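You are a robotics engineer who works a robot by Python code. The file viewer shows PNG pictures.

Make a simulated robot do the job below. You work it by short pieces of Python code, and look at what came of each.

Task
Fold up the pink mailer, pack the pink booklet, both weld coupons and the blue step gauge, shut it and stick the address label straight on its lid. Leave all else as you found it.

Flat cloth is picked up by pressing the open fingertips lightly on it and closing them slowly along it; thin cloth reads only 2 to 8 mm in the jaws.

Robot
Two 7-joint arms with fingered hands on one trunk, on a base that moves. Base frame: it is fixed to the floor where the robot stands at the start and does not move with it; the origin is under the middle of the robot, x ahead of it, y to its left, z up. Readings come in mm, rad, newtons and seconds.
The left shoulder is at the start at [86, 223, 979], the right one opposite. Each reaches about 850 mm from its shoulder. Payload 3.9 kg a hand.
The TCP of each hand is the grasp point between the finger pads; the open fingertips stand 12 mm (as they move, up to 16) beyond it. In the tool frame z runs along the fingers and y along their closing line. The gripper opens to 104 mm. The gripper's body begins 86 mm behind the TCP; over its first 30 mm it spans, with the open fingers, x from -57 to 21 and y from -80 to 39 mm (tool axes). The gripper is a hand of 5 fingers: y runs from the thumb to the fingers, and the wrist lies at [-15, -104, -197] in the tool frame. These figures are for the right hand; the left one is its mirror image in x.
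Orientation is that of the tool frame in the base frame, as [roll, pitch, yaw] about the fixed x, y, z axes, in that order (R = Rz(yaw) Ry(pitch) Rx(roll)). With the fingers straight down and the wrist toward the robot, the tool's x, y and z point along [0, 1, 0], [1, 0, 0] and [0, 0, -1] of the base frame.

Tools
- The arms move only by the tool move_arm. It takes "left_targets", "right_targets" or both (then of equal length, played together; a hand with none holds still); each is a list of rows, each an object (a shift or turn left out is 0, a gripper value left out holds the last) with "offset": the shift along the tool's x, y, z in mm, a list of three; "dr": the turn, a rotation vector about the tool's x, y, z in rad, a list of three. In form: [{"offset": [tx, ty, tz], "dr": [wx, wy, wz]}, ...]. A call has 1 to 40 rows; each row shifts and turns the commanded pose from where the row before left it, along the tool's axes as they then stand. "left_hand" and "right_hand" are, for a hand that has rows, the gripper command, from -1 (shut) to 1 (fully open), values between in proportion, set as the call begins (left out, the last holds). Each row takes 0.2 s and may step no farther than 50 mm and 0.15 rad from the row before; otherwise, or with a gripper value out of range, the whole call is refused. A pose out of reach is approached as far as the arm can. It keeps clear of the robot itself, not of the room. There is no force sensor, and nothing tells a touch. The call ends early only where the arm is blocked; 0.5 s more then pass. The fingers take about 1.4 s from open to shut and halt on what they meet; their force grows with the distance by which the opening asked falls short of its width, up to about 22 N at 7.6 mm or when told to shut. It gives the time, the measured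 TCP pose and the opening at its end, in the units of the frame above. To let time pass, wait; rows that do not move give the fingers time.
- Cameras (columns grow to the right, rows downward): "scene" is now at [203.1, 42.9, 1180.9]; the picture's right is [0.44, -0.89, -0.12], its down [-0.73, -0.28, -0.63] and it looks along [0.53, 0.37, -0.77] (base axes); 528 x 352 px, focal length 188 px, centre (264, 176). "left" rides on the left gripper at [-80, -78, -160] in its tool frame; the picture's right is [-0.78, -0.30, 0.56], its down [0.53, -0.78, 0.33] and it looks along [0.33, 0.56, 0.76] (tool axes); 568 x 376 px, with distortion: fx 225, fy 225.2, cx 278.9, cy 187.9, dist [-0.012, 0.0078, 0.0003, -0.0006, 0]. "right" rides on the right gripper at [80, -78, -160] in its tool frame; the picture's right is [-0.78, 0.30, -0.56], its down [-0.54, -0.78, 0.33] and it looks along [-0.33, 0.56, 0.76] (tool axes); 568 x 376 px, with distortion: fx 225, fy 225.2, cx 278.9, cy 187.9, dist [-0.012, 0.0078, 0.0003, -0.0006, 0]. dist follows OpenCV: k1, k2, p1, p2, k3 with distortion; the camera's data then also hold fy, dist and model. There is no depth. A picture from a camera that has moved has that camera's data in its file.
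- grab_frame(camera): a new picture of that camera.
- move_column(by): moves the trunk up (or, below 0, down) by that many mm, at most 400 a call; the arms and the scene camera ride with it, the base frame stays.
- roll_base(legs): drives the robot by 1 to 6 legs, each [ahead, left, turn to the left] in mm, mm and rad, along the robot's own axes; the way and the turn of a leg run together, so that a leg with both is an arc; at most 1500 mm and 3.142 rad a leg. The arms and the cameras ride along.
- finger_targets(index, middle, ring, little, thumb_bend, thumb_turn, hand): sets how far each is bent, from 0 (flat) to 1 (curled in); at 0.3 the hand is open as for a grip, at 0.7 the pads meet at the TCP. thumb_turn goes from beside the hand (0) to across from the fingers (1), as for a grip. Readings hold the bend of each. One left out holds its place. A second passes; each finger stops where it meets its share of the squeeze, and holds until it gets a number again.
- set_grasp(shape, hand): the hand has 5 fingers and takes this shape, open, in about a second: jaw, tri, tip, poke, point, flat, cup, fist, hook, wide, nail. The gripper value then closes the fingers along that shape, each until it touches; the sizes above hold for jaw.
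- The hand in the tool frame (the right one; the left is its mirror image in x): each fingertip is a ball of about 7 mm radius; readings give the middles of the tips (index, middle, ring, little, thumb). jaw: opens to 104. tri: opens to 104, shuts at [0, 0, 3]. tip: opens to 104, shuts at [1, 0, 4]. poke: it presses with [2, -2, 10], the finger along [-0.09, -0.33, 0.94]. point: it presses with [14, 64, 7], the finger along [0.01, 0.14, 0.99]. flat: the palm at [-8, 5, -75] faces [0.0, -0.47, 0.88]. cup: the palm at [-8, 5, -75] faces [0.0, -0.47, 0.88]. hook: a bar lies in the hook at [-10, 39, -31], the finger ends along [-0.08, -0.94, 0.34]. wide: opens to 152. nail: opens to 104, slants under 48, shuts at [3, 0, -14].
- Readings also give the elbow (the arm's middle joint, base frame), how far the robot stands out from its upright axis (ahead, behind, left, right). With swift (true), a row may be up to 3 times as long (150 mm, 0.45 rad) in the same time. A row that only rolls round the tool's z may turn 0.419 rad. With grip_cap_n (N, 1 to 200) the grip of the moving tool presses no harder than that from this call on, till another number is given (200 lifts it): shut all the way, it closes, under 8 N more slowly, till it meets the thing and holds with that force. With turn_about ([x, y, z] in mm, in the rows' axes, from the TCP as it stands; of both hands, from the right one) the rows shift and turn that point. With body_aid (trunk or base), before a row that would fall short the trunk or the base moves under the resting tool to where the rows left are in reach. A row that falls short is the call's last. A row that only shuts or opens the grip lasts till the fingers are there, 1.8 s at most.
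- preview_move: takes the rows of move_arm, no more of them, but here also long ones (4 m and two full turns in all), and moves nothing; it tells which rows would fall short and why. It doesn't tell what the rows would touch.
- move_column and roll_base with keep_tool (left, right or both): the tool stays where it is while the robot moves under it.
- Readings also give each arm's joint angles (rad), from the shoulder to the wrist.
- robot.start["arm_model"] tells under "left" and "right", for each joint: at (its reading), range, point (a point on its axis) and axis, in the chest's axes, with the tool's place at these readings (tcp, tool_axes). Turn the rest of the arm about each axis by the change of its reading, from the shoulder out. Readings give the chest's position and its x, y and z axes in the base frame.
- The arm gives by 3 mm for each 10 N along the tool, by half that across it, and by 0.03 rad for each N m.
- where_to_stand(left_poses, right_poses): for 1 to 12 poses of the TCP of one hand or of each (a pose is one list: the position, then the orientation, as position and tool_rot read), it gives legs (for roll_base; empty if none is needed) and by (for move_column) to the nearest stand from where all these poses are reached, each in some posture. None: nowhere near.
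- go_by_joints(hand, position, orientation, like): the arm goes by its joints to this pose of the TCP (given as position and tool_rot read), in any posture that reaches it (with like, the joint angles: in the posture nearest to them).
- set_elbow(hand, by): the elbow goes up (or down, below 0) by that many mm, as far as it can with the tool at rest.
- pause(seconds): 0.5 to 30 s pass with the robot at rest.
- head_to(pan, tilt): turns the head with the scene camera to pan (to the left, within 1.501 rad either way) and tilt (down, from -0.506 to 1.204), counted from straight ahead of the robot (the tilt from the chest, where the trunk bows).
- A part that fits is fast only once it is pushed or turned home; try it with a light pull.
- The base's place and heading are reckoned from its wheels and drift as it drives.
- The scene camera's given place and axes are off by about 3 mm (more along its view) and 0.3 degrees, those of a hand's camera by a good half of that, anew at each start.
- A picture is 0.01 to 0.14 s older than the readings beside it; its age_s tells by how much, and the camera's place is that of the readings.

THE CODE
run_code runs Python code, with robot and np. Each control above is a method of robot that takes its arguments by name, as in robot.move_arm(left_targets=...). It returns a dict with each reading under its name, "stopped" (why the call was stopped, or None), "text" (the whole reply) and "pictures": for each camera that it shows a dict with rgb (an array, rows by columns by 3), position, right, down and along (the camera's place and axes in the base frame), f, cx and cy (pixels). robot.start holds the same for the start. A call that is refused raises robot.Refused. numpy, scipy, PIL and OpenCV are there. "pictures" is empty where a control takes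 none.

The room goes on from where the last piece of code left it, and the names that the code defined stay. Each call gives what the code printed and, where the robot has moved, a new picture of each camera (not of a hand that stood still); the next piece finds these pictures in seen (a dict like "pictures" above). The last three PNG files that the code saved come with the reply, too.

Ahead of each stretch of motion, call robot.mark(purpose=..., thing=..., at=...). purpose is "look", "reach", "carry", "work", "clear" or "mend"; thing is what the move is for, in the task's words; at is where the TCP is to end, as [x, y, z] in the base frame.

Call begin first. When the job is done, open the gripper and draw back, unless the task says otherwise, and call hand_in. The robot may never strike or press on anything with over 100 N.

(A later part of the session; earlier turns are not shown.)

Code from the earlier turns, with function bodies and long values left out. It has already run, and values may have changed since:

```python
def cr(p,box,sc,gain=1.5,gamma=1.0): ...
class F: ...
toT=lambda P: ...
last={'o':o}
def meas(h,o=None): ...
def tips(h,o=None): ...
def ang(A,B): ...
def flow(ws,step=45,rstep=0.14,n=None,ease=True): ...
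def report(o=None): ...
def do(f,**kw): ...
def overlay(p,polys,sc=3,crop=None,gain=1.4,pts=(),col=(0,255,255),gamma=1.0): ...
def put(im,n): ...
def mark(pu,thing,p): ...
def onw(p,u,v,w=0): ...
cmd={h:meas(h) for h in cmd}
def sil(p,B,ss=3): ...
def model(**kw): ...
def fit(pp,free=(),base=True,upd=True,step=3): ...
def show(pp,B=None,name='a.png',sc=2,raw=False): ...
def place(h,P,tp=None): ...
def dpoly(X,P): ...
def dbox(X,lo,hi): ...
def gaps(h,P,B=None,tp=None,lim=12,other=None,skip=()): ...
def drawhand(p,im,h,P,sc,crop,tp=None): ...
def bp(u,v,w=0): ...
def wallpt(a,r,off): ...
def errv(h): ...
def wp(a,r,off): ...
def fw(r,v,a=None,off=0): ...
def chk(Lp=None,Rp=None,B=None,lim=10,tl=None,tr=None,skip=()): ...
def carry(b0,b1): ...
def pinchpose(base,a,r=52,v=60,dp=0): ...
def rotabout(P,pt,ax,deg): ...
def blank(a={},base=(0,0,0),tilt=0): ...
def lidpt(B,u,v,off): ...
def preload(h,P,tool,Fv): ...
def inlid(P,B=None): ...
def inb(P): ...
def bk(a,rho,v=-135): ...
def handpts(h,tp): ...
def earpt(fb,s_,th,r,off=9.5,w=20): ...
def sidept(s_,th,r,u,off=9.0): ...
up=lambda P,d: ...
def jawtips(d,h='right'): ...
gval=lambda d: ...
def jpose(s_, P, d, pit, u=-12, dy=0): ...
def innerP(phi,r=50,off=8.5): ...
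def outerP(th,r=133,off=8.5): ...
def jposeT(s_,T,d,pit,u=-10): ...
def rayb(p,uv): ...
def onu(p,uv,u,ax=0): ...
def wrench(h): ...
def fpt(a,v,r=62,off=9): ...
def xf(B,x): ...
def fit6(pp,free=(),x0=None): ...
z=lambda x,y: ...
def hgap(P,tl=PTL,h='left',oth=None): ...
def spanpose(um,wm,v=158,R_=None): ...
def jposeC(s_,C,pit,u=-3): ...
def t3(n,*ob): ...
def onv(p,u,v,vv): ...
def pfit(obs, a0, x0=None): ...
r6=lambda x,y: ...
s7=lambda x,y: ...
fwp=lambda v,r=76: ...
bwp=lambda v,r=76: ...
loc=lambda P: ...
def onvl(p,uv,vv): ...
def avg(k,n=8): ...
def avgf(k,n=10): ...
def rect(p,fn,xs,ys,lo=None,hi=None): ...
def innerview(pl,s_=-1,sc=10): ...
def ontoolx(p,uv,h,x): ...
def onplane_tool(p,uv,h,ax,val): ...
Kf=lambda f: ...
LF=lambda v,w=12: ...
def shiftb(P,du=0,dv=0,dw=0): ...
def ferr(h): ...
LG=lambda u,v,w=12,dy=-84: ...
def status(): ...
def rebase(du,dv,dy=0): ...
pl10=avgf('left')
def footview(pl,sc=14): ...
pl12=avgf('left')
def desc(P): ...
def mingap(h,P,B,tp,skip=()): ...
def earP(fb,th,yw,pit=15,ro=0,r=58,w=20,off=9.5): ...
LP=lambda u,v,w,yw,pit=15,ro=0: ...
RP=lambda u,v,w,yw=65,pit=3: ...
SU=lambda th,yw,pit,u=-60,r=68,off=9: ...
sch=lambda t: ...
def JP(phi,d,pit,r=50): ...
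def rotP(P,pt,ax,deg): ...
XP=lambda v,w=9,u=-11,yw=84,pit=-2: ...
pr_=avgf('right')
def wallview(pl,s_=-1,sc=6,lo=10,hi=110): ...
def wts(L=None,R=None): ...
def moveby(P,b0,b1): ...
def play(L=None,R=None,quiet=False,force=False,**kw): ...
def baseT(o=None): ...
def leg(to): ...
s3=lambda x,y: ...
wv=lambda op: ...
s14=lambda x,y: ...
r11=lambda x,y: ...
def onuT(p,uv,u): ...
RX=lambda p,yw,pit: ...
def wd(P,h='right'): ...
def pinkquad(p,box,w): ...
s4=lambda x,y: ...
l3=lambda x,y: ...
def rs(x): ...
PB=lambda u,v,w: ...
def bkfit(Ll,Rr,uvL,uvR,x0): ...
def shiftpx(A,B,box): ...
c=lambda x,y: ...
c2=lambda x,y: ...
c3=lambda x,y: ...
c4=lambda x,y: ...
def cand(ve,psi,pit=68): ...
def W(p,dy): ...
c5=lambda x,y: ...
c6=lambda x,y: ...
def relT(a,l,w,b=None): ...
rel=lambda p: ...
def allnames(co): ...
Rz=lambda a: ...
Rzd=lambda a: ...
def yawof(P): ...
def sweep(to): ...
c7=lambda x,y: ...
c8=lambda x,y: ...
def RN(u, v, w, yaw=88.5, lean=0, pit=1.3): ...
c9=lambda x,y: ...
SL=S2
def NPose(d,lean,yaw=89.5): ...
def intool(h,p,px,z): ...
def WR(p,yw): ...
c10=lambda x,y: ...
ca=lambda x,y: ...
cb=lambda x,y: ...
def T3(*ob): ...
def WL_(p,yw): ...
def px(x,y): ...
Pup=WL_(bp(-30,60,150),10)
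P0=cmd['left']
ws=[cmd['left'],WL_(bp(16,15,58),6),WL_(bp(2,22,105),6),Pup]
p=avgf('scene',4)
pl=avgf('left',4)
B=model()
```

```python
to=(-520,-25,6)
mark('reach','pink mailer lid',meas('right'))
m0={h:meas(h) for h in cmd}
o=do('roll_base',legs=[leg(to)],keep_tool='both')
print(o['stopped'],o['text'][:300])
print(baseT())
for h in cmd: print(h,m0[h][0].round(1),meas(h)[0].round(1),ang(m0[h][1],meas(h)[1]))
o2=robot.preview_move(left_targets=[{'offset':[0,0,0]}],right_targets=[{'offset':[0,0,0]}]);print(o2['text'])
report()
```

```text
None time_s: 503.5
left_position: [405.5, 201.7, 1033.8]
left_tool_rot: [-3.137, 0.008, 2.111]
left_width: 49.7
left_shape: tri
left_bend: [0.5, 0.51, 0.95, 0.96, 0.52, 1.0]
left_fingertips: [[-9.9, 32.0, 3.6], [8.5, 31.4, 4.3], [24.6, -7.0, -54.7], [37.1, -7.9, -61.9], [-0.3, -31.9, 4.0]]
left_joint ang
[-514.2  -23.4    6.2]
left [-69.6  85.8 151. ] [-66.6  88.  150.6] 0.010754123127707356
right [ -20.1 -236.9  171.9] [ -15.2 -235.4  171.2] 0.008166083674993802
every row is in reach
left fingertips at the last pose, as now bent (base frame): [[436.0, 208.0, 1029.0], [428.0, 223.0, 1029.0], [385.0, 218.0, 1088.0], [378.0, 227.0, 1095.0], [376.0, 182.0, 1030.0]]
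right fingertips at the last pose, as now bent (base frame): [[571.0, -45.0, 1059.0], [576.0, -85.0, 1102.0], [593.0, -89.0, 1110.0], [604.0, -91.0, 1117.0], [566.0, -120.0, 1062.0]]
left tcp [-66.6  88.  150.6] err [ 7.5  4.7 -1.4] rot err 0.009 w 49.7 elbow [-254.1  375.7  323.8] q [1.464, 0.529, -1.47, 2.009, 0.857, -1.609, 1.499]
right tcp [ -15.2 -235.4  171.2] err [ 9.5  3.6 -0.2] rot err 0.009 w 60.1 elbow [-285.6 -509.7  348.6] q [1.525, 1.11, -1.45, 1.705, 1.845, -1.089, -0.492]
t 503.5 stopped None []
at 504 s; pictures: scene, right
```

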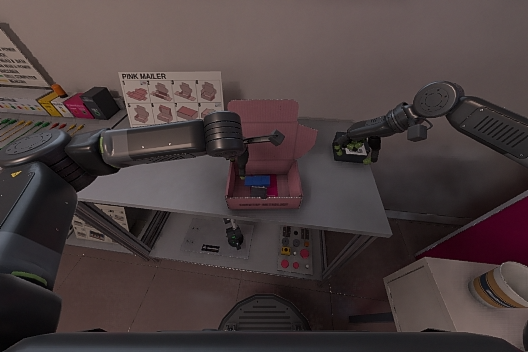

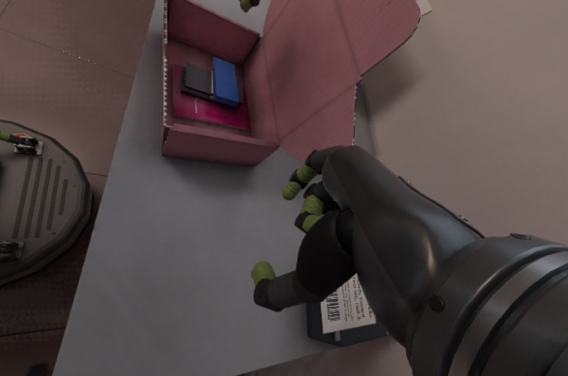

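```python
import re,ast
def pvt(h,off):
    t=robot.preview_move(**{h+'_targets':[{'offset':list(off)}]})['text']
    m=re.search(h+r' fingertips at the last pose.*?: (\[\[.*\]\])',t)
    return np.array(ast.literal_eval(m.group(1))) if m else t
def sync(h):
    a=pvt(h,(0,0,0));ax=[]
    for i in range(3):
        e=np.eye(3)[i]*1500
        p1=pvt(h,e.tolist());p2=pvt(h,(-e).tolist())
        if isinstance(p1,str): print(p1);return
        ax.append((p1-p2).mean(0)/3000)
    Rb=np.array(ax).T;U,_,Vt=np.linalg.svd(Rb);Rb=U@Vt
    p=(a-np.array(last['o'][h+'_fingertips'])@Rb.T).mean(0)
    P=(toT(p),F.R.T@Rb);print(h,'cmd shift',(P[0]-cmd[h][0]).round(1),round(ang(P[1],cmd[h][1]),4));return P
S={h:sync(h) for h in cmd}
p=avgf('scene',6);pr=avgf('right',4);pl=avgf('left',4)
fit({'scene':p,'right':pr},['lid'],upd=False)
fit({'scene':p},['lid'],upd=False)
fit({'right':pr},['lid'],upd=False)
```

```text
left cmd shift [ 5.3  3.1 -1.8] 0.0083
right cmd shift [8.5 4.3 0.4] 0.0076
base [-30.6  29.7   6. ] tilt 0 {'f': 86.0, 'fl': 0.0, 'b': 86.6, 'lid': -0.3, 'ebR': 90.0, 'efR': 90.0, 'oR': 90.0, 'iR': 180.0, 'ebL': 88.0, 'efL': 88.0, 'oL': 90.0, 'iL': 180.0}
base [-33.1  27.7   7.3] tilt 0 {'f': 86.0, 'fl': 0.0, 'b': 86.6, 'lid': -0.0, 'ebR': 90.0, 'efR': 90.0, 'oR': 90.0, 'iR': 180.0, 'ebL': 88.0, 'efL': 88.0, 'oL': 90.0, 'iL': 180.0}
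base [-26.7  34.1   5.7] tilt 0 {'f': 86.0, 'fl': 0.0, 'b': 86.6, 'lid': -0.4, 'ebR': 90.0, 'efR': 90.0, 'oR': 90.0, 'iR': 180.0, 'ebL': 88.0, 'efL': 88.0, 'oL': 90.0, 'iL': 180.0}
at 504 s; pictures: scene
```

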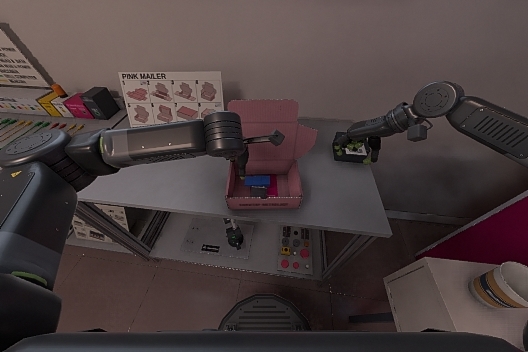

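```python
cmd.update(S)
report()
fit({'scene':p,'right':pr,'left':pl},['lid'],upd=True)
B=model()
put(overlay(p,B,7,(210,85,335,220),1.7),'s.png')
put(overlay(pr,B,3,(140,0,440,190),1.7),'r.png')
put(overlay(pl,B,2,None,1.7),'l.png')
```

```text
left tcp [-66.6  88.  150.6] err [2.2 1.6 0.4] rot err 0.004 w 49.7 elbow [-254.1  375.7  323.8] q [1.464, 0.529, -1.47, 2.009, 0.857, -1.609, 1.499]
right tcp [ -15.2 -235.4  171.2] err [ 1.  -0.7 -0.5] rot err 0.002 w 60.1 elbow [-285.6 -509.7  348.6] q [1.525, 1.11, -1.45, 1.705, 1.845, -1.089, -0.492]
t 503.5 stopped None []
base [-27.7  26.4   6.9] tilt 0 {'f': 86.0, 'fl': 0.0, 'b': 86.6, 'lid': 1.0, 'ebR': 90.0, 'efR': 90.0, 'oR': 90.0, 'iR': 180.0, 'ebL': 88.0, 'efL': 88.0, 'oL': 90.0, 'iL': 180.0}
at 504 s; pictures: s.png, r.png, l.png
```

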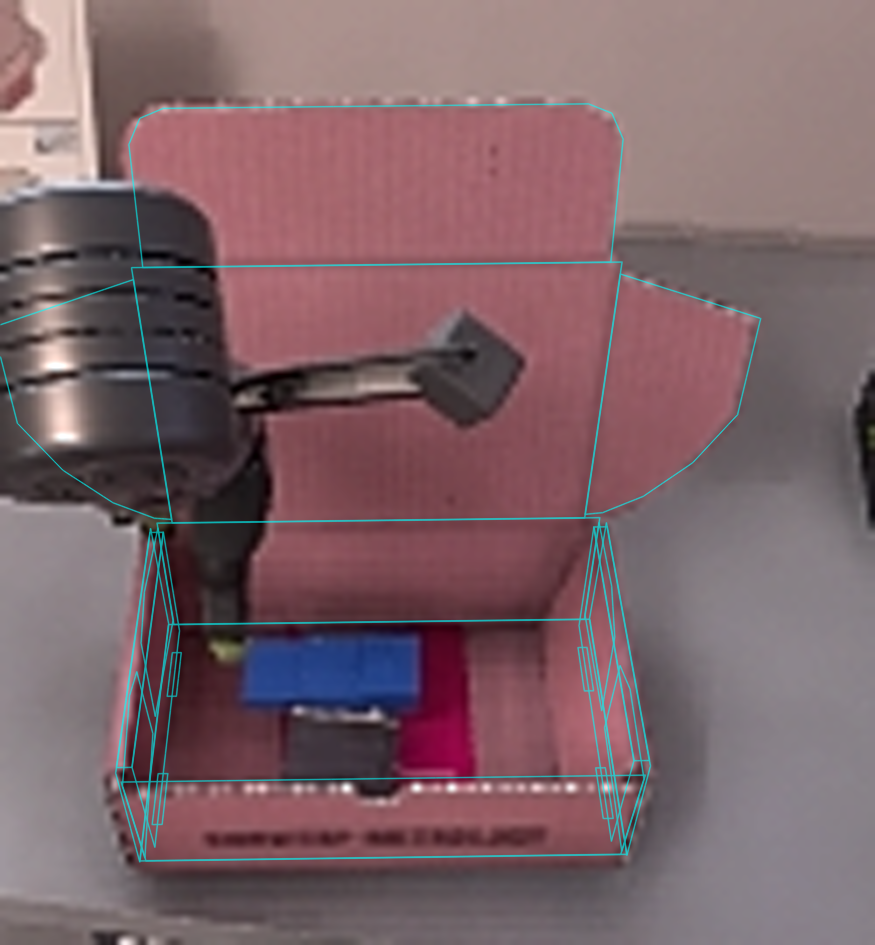

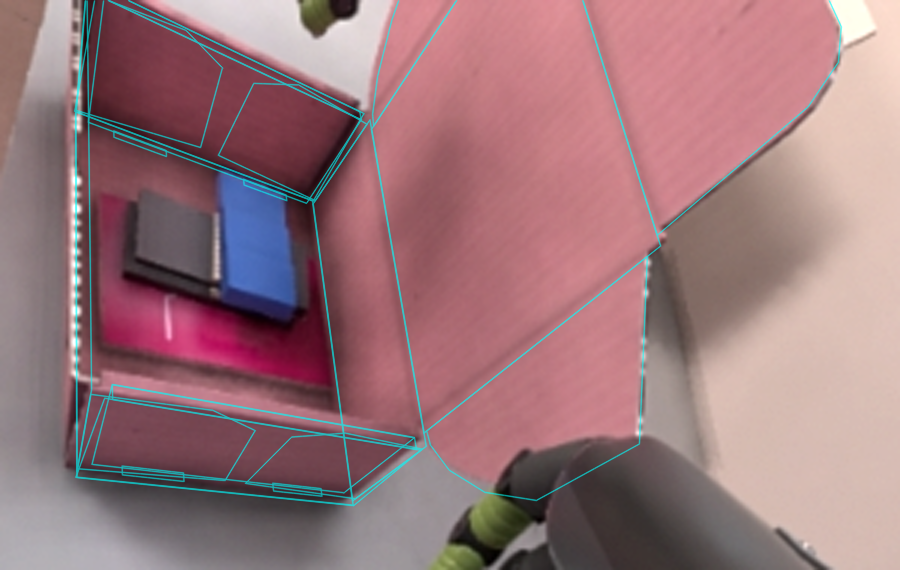

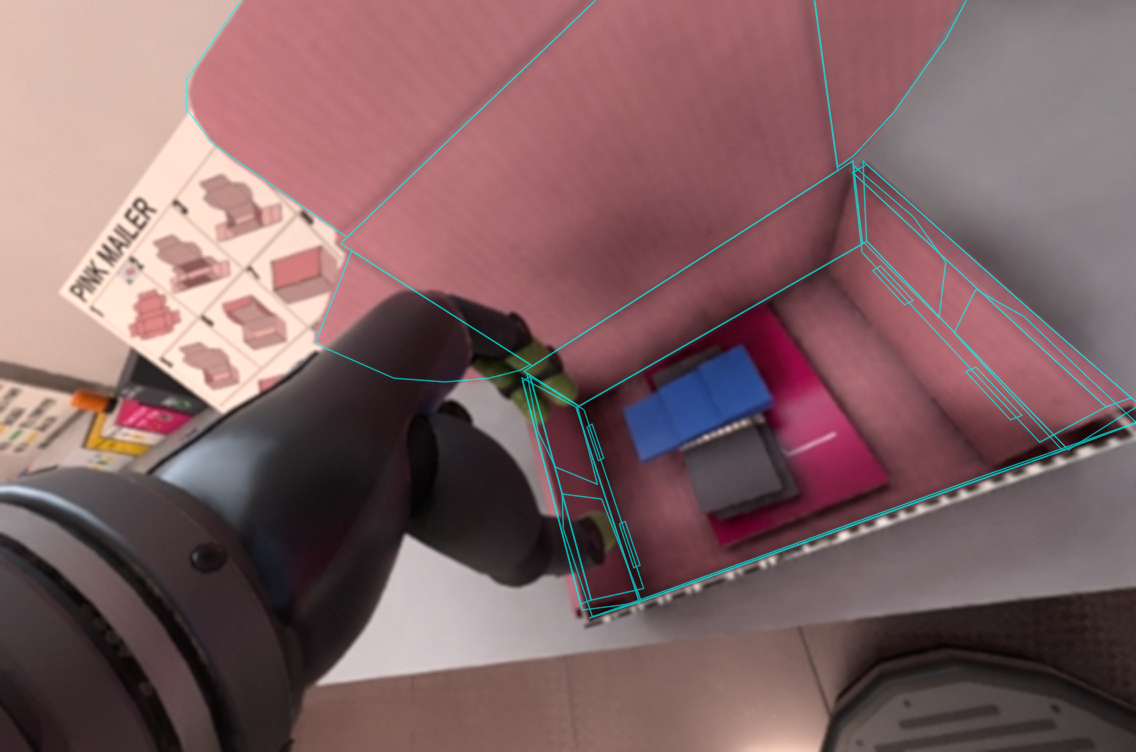

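```python
pl=avgf('left',10);pr=avgf('right',10);p=avgf('scene',10)
put(cr(pl,(350,60,568,270),5,2.2),'l.png')
put(cr(pr,(150,90,300,180),7,2.2),'r.png')
put(cr(p,(220,150,315,215),11,2.0),'s.png')
```

```text
at 504 s; pictures: l.png, r.png, s.png
```

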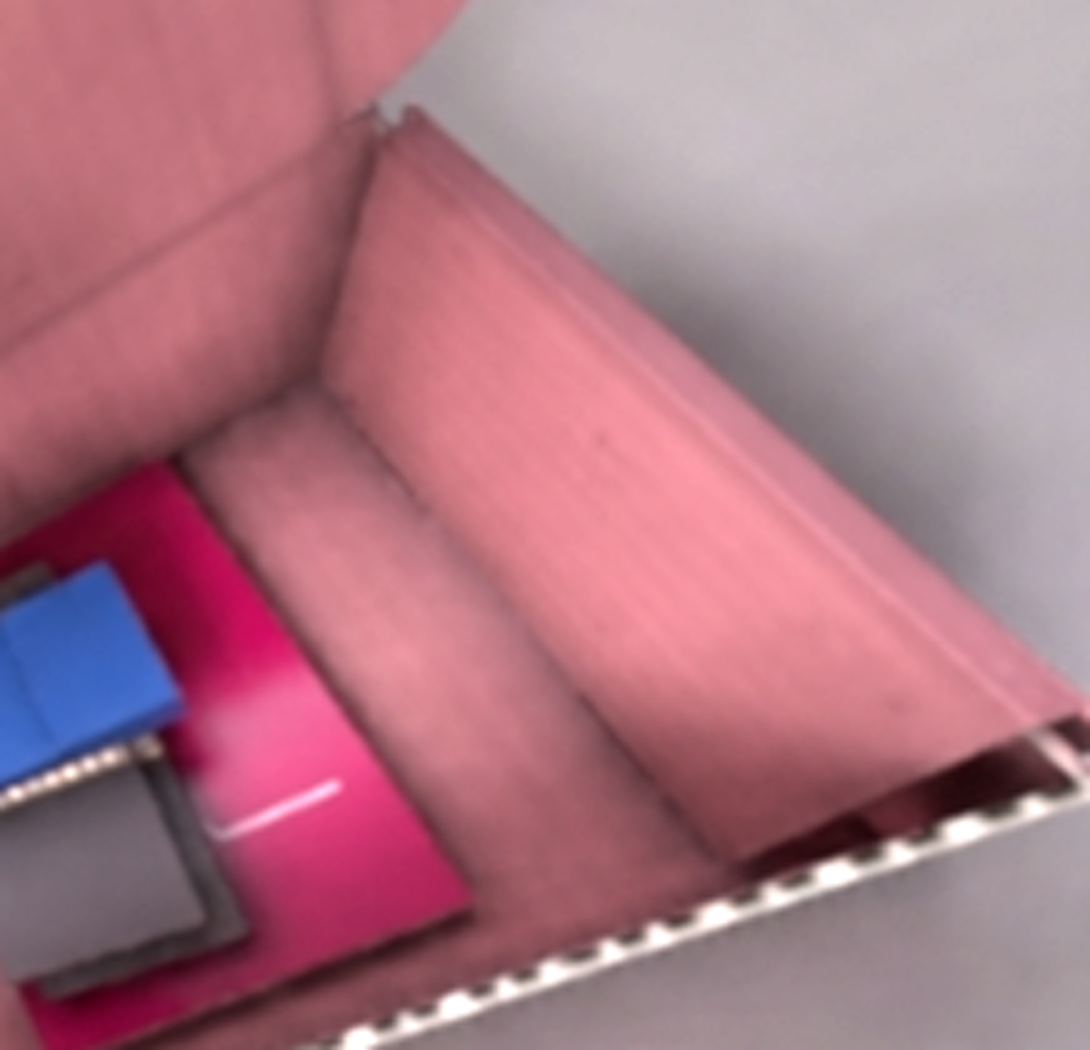

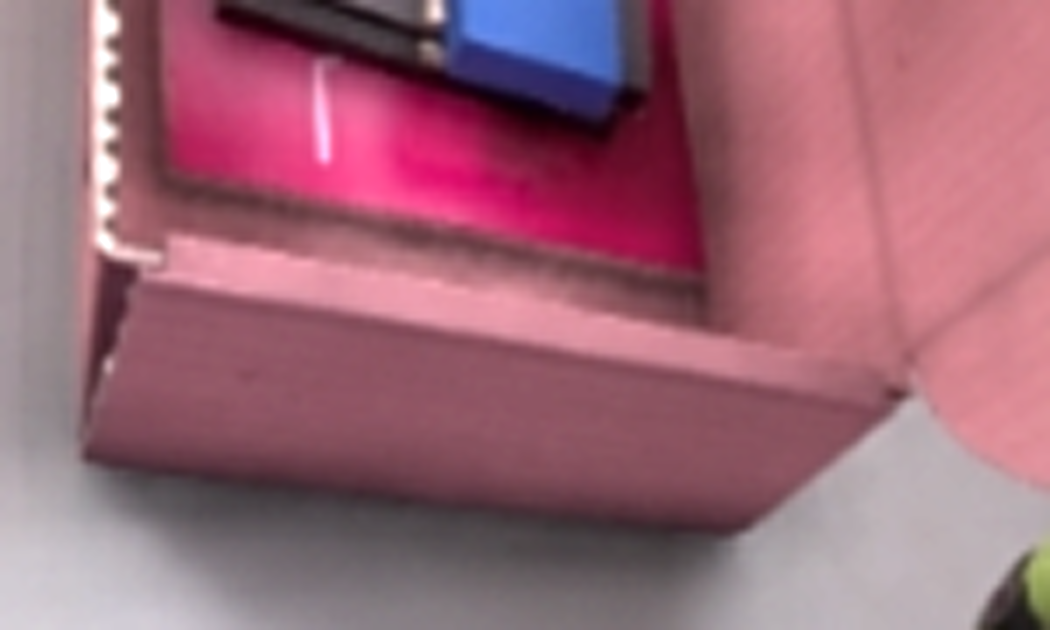

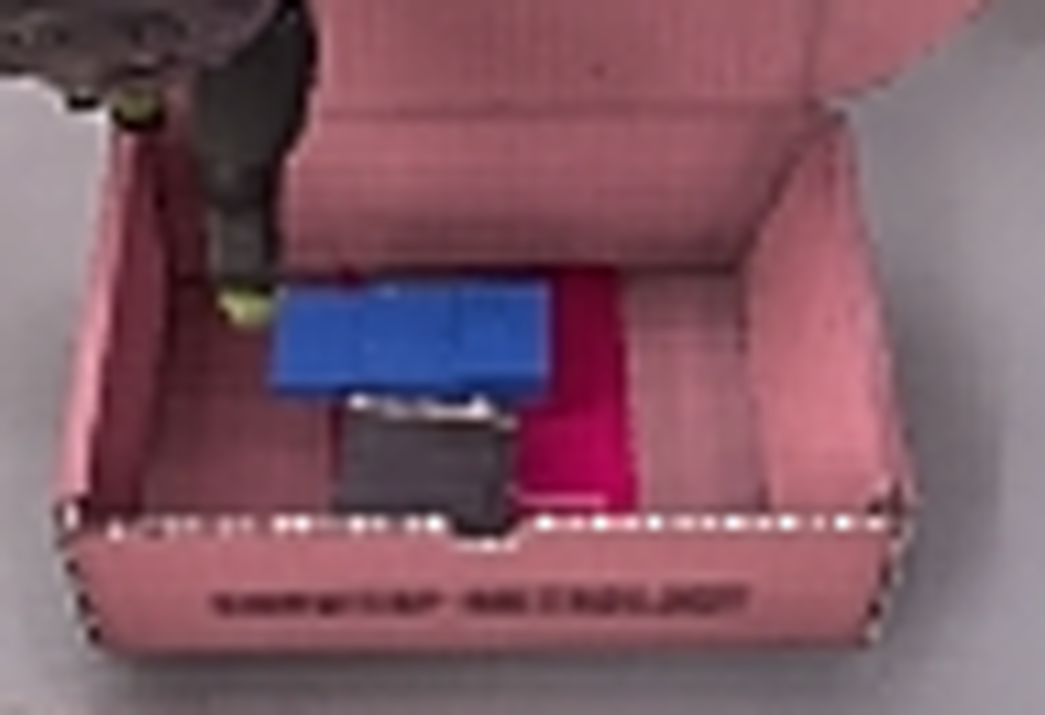

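```python
L_=[]
for k,v in list(globals().items()):
    if isinstance(v,dict) and 'rgb' in v: L_.append((k,v['rgb'].shape[1],np.round(toT(v['position'])).tolist()))
    elif isinstance(v,dict) and any(isinstance(x,dict) and 'rgb' in x for x in v.values()):
        L_.append((k,[(kk,np.round(toT(x['position'])).tolist()) for kk,x in v.items() if isinstance(x,dict) and 'rgb' in x]))
for l in L_: print(l)
for nm,(x,y) in [('foot back',(325,375)),('foot front',(735,865)),('foot mid',(580,695))]:
    print(nm,[inb(onw(pl,350+x/5,60+y/5,w)).round(0) for w in(1,5)])
for nm,(x,y) in [('top back',(392,135)),('top front',(1035,730))]:
    print(nm,[inb(onw(pl,350+x/5,60+y/5,w)).round(0) for w in(77,80)])
```

```text
('seen', [('scene', [-443.0, -19.0, 564.0]), ('right', [-118.0, -268.0, 334.0]), ('left', [-127.0, -5.0, 312.0])])
('R0', 568, [-263.0, 99.0, 451.0])
('L0', 568, [-119.0, 336.0, 383.0])
('S2', 528, [-359.0, 15.0, 562.0])
('S3', 528, [-396.0, 7.0, 555.0])
('S4', 528, [-479.0, 4.0, 557.0])
('R4', 568, [-46.0, -87.0, 376.0])
('L4', 568, [-111.0, -17.0, 314.0])
('PC', [('L4', [-111.0, -17.0, 314.0]), ('R4', [-46.0, -87.0, 376.0]), ('S0', [-312.0, 12.0, 298.0]), ('R0', [-263.0, 99.0, 451.0]), ('L0', [-119.0, 336.0, 383.0])])
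('La', 568, [-170.0, 333.0, 180.0])
('pp', [('left', [-178.0, 292.0, 311.0]), ('right', [-386.0, 188.0, 62.0]), ('scene', [-364.0, 368.0, 552.0])])
('p', 528, [-443.0, -19.0, 561.0])
('Lb', 568, [-181.0, 330.0, 201.0])
('Rr', 568, [-386.0, 188.0, 62.0])
('Ll', 568, [-170.0, 333.0, 180.0])
('Ss', 528, [-364.0, 368.0, 552.0])
('pl', 568, [-127.0, -5.0, 313.0])
('PL0', 568, [-135.0, 90.0, 118.0])
('pl2', 568, [157.0, 871.0, 179.0])
('pr', 568, [-118.0, -267.0, 334.0])
('pl3', 568, [-137.0, 85.0, 112.0])
('pl4', 568, [-134.0, 93.0, 115.0])
('pl5', 568, [-135.0, 93.0, 137.0])
('pr_', 568, [-179.0, -154.0, 153.0])
('pl6', 568, [-136.0, 94.0, 137.0])
('pl7', 568, [-148.0, 65.0, 117.0])
('pl8', 568, [-192.0, 20.0, 114.0])
('pl9', 568, [-191.0, 17.0, 114.0])
('pl10', 568, [-191.0, 2.0, 114.0])
('pl11', 568, [-190.0, 8.0, 116.0])
('pl12', 568, [-190.0, 8.0, 116.0])
('pr1', 568, [188.0, -240.0, 165.0])
('Rb2', 568, [-386.0, 188.0, 62.0])
('Lc', 568, [-180.0, 330.0, 201.0])
('pl0', 568, [98.0, 350.0, 171.0])
('P0s', 528, [-312.0, 12.0, 298.0])
('prL', 568, [200.0, -305.0, 162.0])
('SL', 528, [-358.0, 15.0, 559.0])
('pr0', 568, [188.0, -242.0, 153.0])
foot back [array([ 72., -92.,   1.]), array([ 70., -91.,   5.])]
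foot front [array([-74., -92.,   1.]), array([-74., -91.,   5.])]
foot mid [array([-31., -90.,   1.]), array([-32., -89.,   5.])]
top back [array([  72., -113.,   77.]), array([  70., -112.,   80.])]
top front [array([ -77., -113.,   77.]), array([ -78., -112.,   80.])]
at 504 s; pictures: none, as the robot has not moved
```

```python
import linecache
srcs={i:''.join(linecache.getlines('code%d'%i)) for i in range(1,320)}
for i,s in srcs.items():
    m=re.findall(r"mark\(([^\n]{0,70})",s)
    if m and i>150: print(i,[x[:60] for x in m])
```

```text
151 ["'work','foot of the right inner panel',tgt)"]
152 ["'clear','right inner panel',tgt)"]
154 ["'clear','right side wall',tgt)"]
159 ["'reach','back left ear of the pink mailer',E0)"]
160 ["'work','pink mailer, left side out over the edge',push[-1])"]
161 ["'reach','floor of the pink mailer',RP(18,-35,0,55))"]
163 ["'reach','floor of the pink mailer',RF)", "'work','back left ear of the pink mailer',arc[-1])"]
164 ["'reach','front left ear of the pink mailer',F0);play(p1,None", "'work','front left ear of the pink mailer',arc[-1]);play(arc"]
166 ["'reach','left side of the pink mailer',U0);play(p1,None,quie"]
167 ["'work','left side of the pink mailer',arc[-1])"]
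169 ["'reach','left inner panel of the pink mailer',T1)"]
170 ["'work','left inner panel of the pink mailer',p1[-1])"]
171 ["'work','left double wall of the pink mailer',PIN)"]
174 ["'work','tabs of the left inner panel',seqL[-1])"]
176 ["'reach','foot of the left inner panel',p2[-1])"]
177 ["'mend','right index over the floor',X0)"]
179 ["'reach','foot of the left inner panel',XP(84,13))"]
180 ["'work','foot of the left inner panel',pr[-1])"]
183 ["'clear','pink mailer',RPK);play(None,pr[:5],quiet=True)", "'carry','pink mailer, onto the table',Lend);play(pl_,pr[5:])"]
184 ["'clear','left wall of the pink mailer',LH)"]
186 ["'reach','pink booklet',np.array([37,556,135.]))"]
188 ["'reach','pink booklet',GB)"]
191 ["'carry','pink booklet',PB(3,0,0))"]
196 ["'mend','pink booklet',RX(d0,YR,-6));play(pl1,pr1,left_hand=w", "'mend','pink booklet, over the edge',pr2[3]);play(None,pr2,q"]
198 ["'mend','pink booklet',RX(d0,YR,PT_));play(pl1,pr1,left_hand=", "'mend','pink booklet, over the edge',pr2[3]);play(None,pr2,q"]
200 ["'mend','pink booklet',GB);play(pl1,pr,quiet=True);print(tips"]
204 ["'carry','pink booklet',PB(3,0,14))"]
208 ["'carry','pink booklet',P0);play([PB(2,0,19),P0],None,quiet=T", "'clear','pink booklet',LH);play([P0],None,left_hand=wv(116),"]
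212 ["'reach','left weld coupon',GP)"]
218 ["'reach','left weld coupon',pose((238,790,8),ori(-90)))"]
219 ["'carry','left weld coupon',pose(bp(-3,37,21),ori(-82)))"]
221 ["'mend','left weld coupon',pose((237,791,8),ori(-90)))"]
226 ["'mend','left weld coupon',pose((238,799,30),ori(-90)))"]
234 ["'mend','left weld coupon',pose((248,799.5,8),ori(-83.5)))"]
235 ["'mend','left weld coupon',pose((246,819,6),ori(-90)))"]
241 ["'mend','left weld coupon',pose((232,801,-7),ori(-89)))"]
254 ["'mend','left weld coupon',pose((228,801,-5),ori(-91)))"]
259 ["'carry','left weld coupon',pose(bp(-3,37,5),ori(-82)))"]
264 ["'carry','left weld coupon',pose(bp(0,28,7),ori(-82)))"]
272 ["'clear','left weld coupon',PLp)"]
275 ["'reach','right weld coupon',pose((326,-228,-3),ori(90)))"]
279 ["'reach','right weld coupon',RN(328,-234.5,-5))"]
282 ["'carry','right weld coupon',RN(243,-168,-5))"]
284 ["'reach','right weld coupon',RN(270,-167,-7))"]
285 ["'carry','right weld coupon',pose(bp(0,-20,14),ori(96)))"]
289 ["'carry','right weld coupon',pose(bp(3.5,12,11),ori(94)))"]
295 ["'reach','blue step gauge',GL)"]
296 ["'carry','blue step gauge',pose(bp(20,15,34),ori(6)))"]
301 ["'carry','blue step gauge',WL_(bp(17,15,35),6))"]
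304 ["'clear','blue step gauge',Pup)"]
307 ["'reach','pink mailer lid',meas('right'))"]
at 504 s; pictures: none, as the robot has not moved
```

```python
put(cr(SL,(260,140,420,290),6,1.9),'a.png')
put(cr(pl12,(0,0,568,376),2,2.2),'b.png')
put(cr(pr_,(0,0,568,376),2,2.2),'c.png')
```

```text
at 504 s; pictures: a.png, b.png, c.png
```

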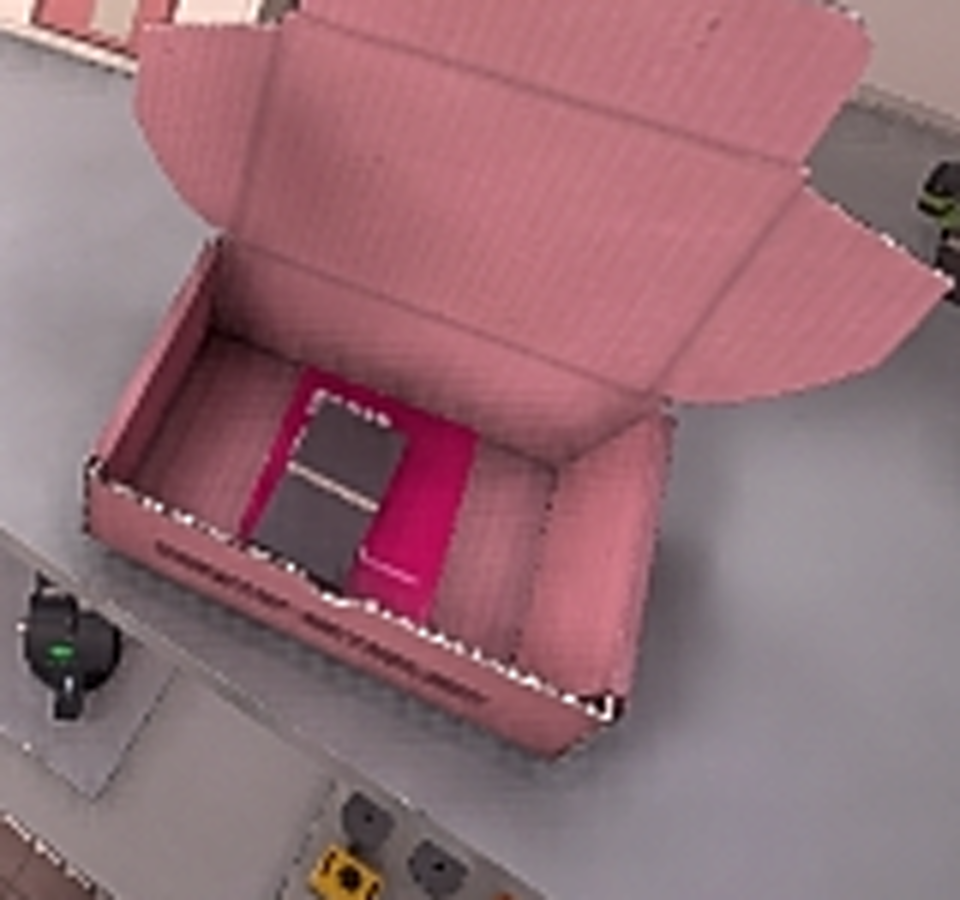

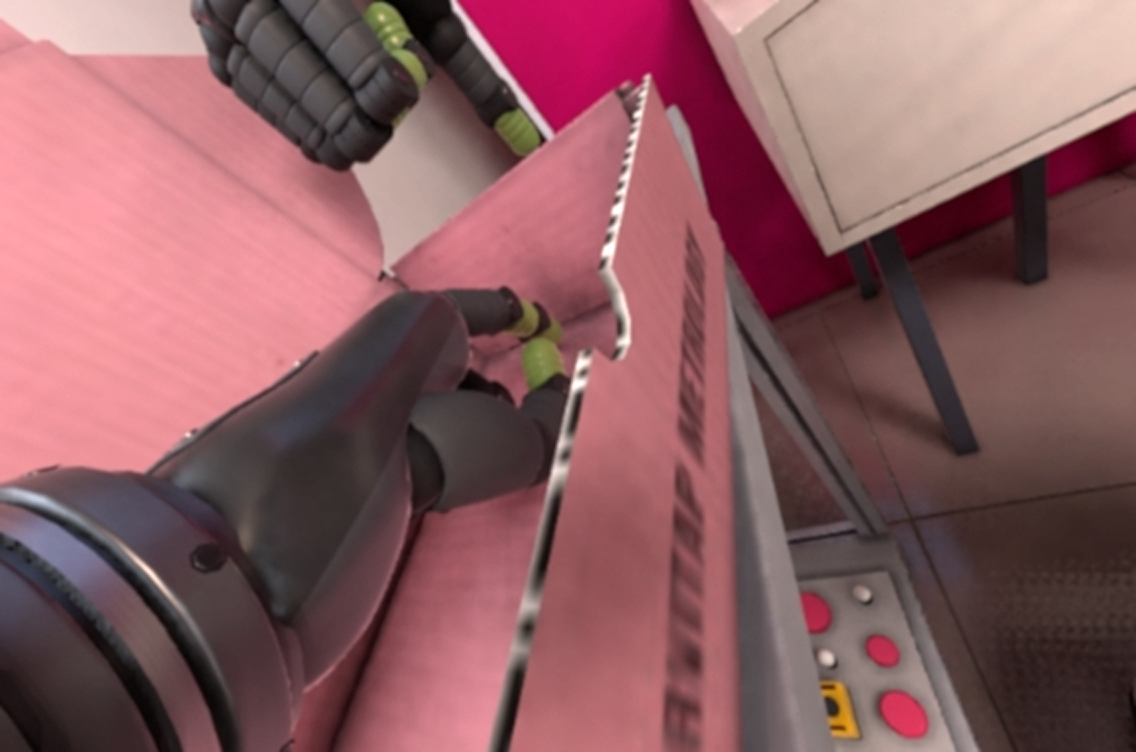

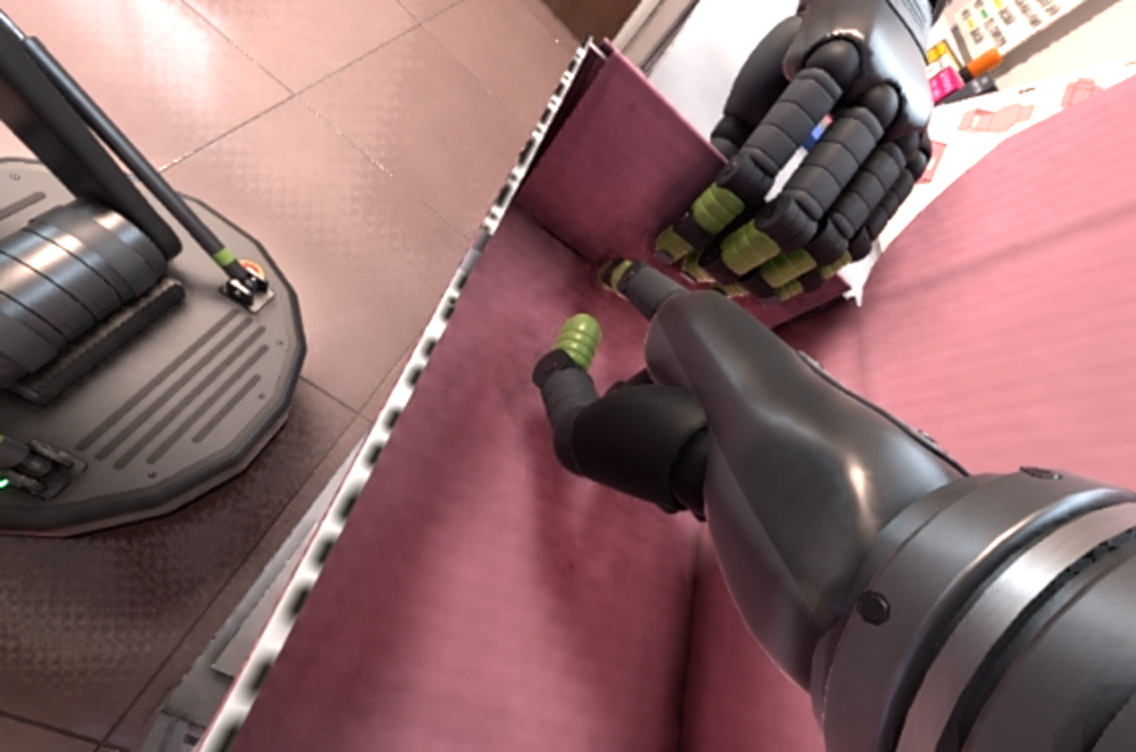

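```python
def latoff(p,top,foot,wt=79,wf=1):
    A=[onw(p,x,y,wt) for x,y in top];Fo=[onw(p,x,y,wf) for x,y in foot]
    d=A[1]-A[0];d/=np.linalg.norm(d);n=np.array([-d[1],d[0],0])
    print(np.round(A,0).tolist(),np.round(Fo,0).tolist(),[round((f-A[0])@n,1) for f in Fo])
latoff(pl12,[(620/2,90/2),(392/2,270/2)],[(607/2,306/2),(565/2,321/2),(490/2,350/2)])
put(cr(pl12,(180,20,380,190),6,2.6),'a.png')
put(cr(pr,(150,0,300,90),7,2.6),'b.png')
put(cr(pl10,(180,20,380,190),6,2.6),'c.png')
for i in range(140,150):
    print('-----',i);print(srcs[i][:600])
```

```text
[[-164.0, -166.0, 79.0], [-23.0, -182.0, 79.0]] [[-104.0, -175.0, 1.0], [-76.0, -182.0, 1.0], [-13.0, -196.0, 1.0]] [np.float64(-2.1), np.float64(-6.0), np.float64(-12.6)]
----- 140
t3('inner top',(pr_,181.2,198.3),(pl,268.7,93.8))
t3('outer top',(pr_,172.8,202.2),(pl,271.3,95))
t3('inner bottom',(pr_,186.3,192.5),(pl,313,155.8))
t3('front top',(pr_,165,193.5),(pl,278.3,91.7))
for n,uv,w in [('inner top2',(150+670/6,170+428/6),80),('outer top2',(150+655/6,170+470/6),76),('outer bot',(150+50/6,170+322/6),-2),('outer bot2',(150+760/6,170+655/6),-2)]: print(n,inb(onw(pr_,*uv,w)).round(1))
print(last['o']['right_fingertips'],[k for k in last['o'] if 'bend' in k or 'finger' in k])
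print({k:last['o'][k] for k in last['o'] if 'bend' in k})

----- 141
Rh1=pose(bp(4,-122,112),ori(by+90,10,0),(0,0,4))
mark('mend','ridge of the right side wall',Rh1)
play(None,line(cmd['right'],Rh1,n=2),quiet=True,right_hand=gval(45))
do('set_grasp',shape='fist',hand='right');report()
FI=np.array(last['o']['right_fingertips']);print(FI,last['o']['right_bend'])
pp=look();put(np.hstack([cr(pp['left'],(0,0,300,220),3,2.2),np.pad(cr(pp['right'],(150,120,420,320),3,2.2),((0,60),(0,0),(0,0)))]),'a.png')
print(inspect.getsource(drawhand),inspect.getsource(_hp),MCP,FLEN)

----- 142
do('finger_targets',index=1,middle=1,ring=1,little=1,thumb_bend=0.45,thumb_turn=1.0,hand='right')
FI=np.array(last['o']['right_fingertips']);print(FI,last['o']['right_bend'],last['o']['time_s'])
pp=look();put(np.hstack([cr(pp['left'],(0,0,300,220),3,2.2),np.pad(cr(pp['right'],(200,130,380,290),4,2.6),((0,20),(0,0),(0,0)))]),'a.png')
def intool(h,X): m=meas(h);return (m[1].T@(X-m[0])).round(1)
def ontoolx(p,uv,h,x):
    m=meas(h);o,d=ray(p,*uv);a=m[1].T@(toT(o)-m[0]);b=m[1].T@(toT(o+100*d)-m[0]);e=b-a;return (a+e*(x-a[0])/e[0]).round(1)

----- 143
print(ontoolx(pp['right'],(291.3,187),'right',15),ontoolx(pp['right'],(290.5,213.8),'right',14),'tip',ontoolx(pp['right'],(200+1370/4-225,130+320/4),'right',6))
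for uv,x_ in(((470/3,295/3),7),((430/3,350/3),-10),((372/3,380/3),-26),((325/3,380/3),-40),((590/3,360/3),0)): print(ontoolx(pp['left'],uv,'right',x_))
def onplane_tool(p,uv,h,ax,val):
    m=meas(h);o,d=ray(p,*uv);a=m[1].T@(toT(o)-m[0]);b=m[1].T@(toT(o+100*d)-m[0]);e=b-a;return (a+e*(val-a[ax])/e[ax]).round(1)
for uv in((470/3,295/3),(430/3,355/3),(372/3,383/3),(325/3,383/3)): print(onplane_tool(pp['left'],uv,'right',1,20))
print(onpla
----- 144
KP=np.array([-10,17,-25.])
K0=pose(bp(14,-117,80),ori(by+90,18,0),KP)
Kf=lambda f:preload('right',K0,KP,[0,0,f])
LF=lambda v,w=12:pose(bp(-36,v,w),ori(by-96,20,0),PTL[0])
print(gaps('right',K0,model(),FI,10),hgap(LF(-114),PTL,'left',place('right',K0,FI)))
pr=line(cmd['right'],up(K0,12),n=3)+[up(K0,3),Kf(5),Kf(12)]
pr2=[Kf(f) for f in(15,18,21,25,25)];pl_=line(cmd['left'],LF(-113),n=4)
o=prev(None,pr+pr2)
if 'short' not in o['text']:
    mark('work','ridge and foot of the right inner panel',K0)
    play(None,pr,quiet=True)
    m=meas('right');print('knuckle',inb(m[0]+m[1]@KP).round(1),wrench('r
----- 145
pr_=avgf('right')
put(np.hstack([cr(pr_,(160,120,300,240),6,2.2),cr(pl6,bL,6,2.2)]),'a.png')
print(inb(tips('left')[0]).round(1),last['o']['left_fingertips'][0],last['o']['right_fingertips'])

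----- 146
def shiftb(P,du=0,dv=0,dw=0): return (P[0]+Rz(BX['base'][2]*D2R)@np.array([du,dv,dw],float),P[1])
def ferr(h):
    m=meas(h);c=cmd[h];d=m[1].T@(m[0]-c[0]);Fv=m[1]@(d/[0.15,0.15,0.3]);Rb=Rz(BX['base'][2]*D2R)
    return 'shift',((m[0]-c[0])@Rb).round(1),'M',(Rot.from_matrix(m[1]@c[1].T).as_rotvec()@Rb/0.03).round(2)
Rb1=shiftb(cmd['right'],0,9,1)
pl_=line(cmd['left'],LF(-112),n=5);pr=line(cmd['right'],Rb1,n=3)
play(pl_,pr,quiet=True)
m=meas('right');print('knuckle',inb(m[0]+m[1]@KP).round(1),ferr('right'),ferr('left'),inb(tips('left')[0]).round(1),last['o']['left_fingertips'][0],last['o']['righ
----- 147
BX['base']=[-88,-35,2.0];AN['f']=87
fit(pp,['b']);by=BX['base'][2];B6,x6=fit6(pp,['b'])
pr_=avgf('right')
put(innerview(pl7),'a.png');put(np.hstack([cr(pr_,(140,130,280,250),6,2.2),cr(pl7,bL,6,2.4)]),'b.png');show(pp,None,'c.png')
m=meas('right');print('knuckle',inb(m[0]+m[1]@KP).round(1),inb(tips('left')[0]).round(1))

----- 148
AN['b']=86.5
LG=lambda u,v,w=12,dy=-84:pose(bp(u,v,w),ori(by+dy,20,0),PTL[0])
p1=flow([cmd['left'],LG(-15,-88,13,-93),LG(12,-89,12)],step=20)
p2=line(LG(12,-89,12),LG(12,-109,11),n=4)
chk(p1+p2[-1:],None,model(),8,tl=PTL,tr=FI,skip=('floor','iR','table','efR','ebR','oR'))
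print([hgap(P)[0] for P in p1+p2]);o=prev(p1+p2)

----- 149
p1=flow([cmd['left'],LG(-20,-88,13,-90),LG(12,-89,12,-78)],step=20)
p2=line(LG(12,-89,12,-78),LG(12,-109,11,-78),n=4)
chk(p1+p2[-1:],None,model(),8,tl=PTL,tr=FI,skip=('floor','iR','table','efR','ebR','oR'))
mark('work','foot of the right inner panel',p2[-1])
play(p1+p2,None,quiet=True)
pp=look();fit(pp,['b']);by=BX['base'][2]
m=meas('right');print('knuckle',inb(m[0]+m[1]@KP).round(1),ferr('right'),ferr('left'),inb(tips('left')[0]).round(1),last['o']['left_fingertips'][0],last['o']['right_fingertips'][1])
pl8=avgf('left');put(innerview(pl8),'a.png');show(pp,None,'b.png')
at 504 s; pictures: a.png, b.png, c.png
```

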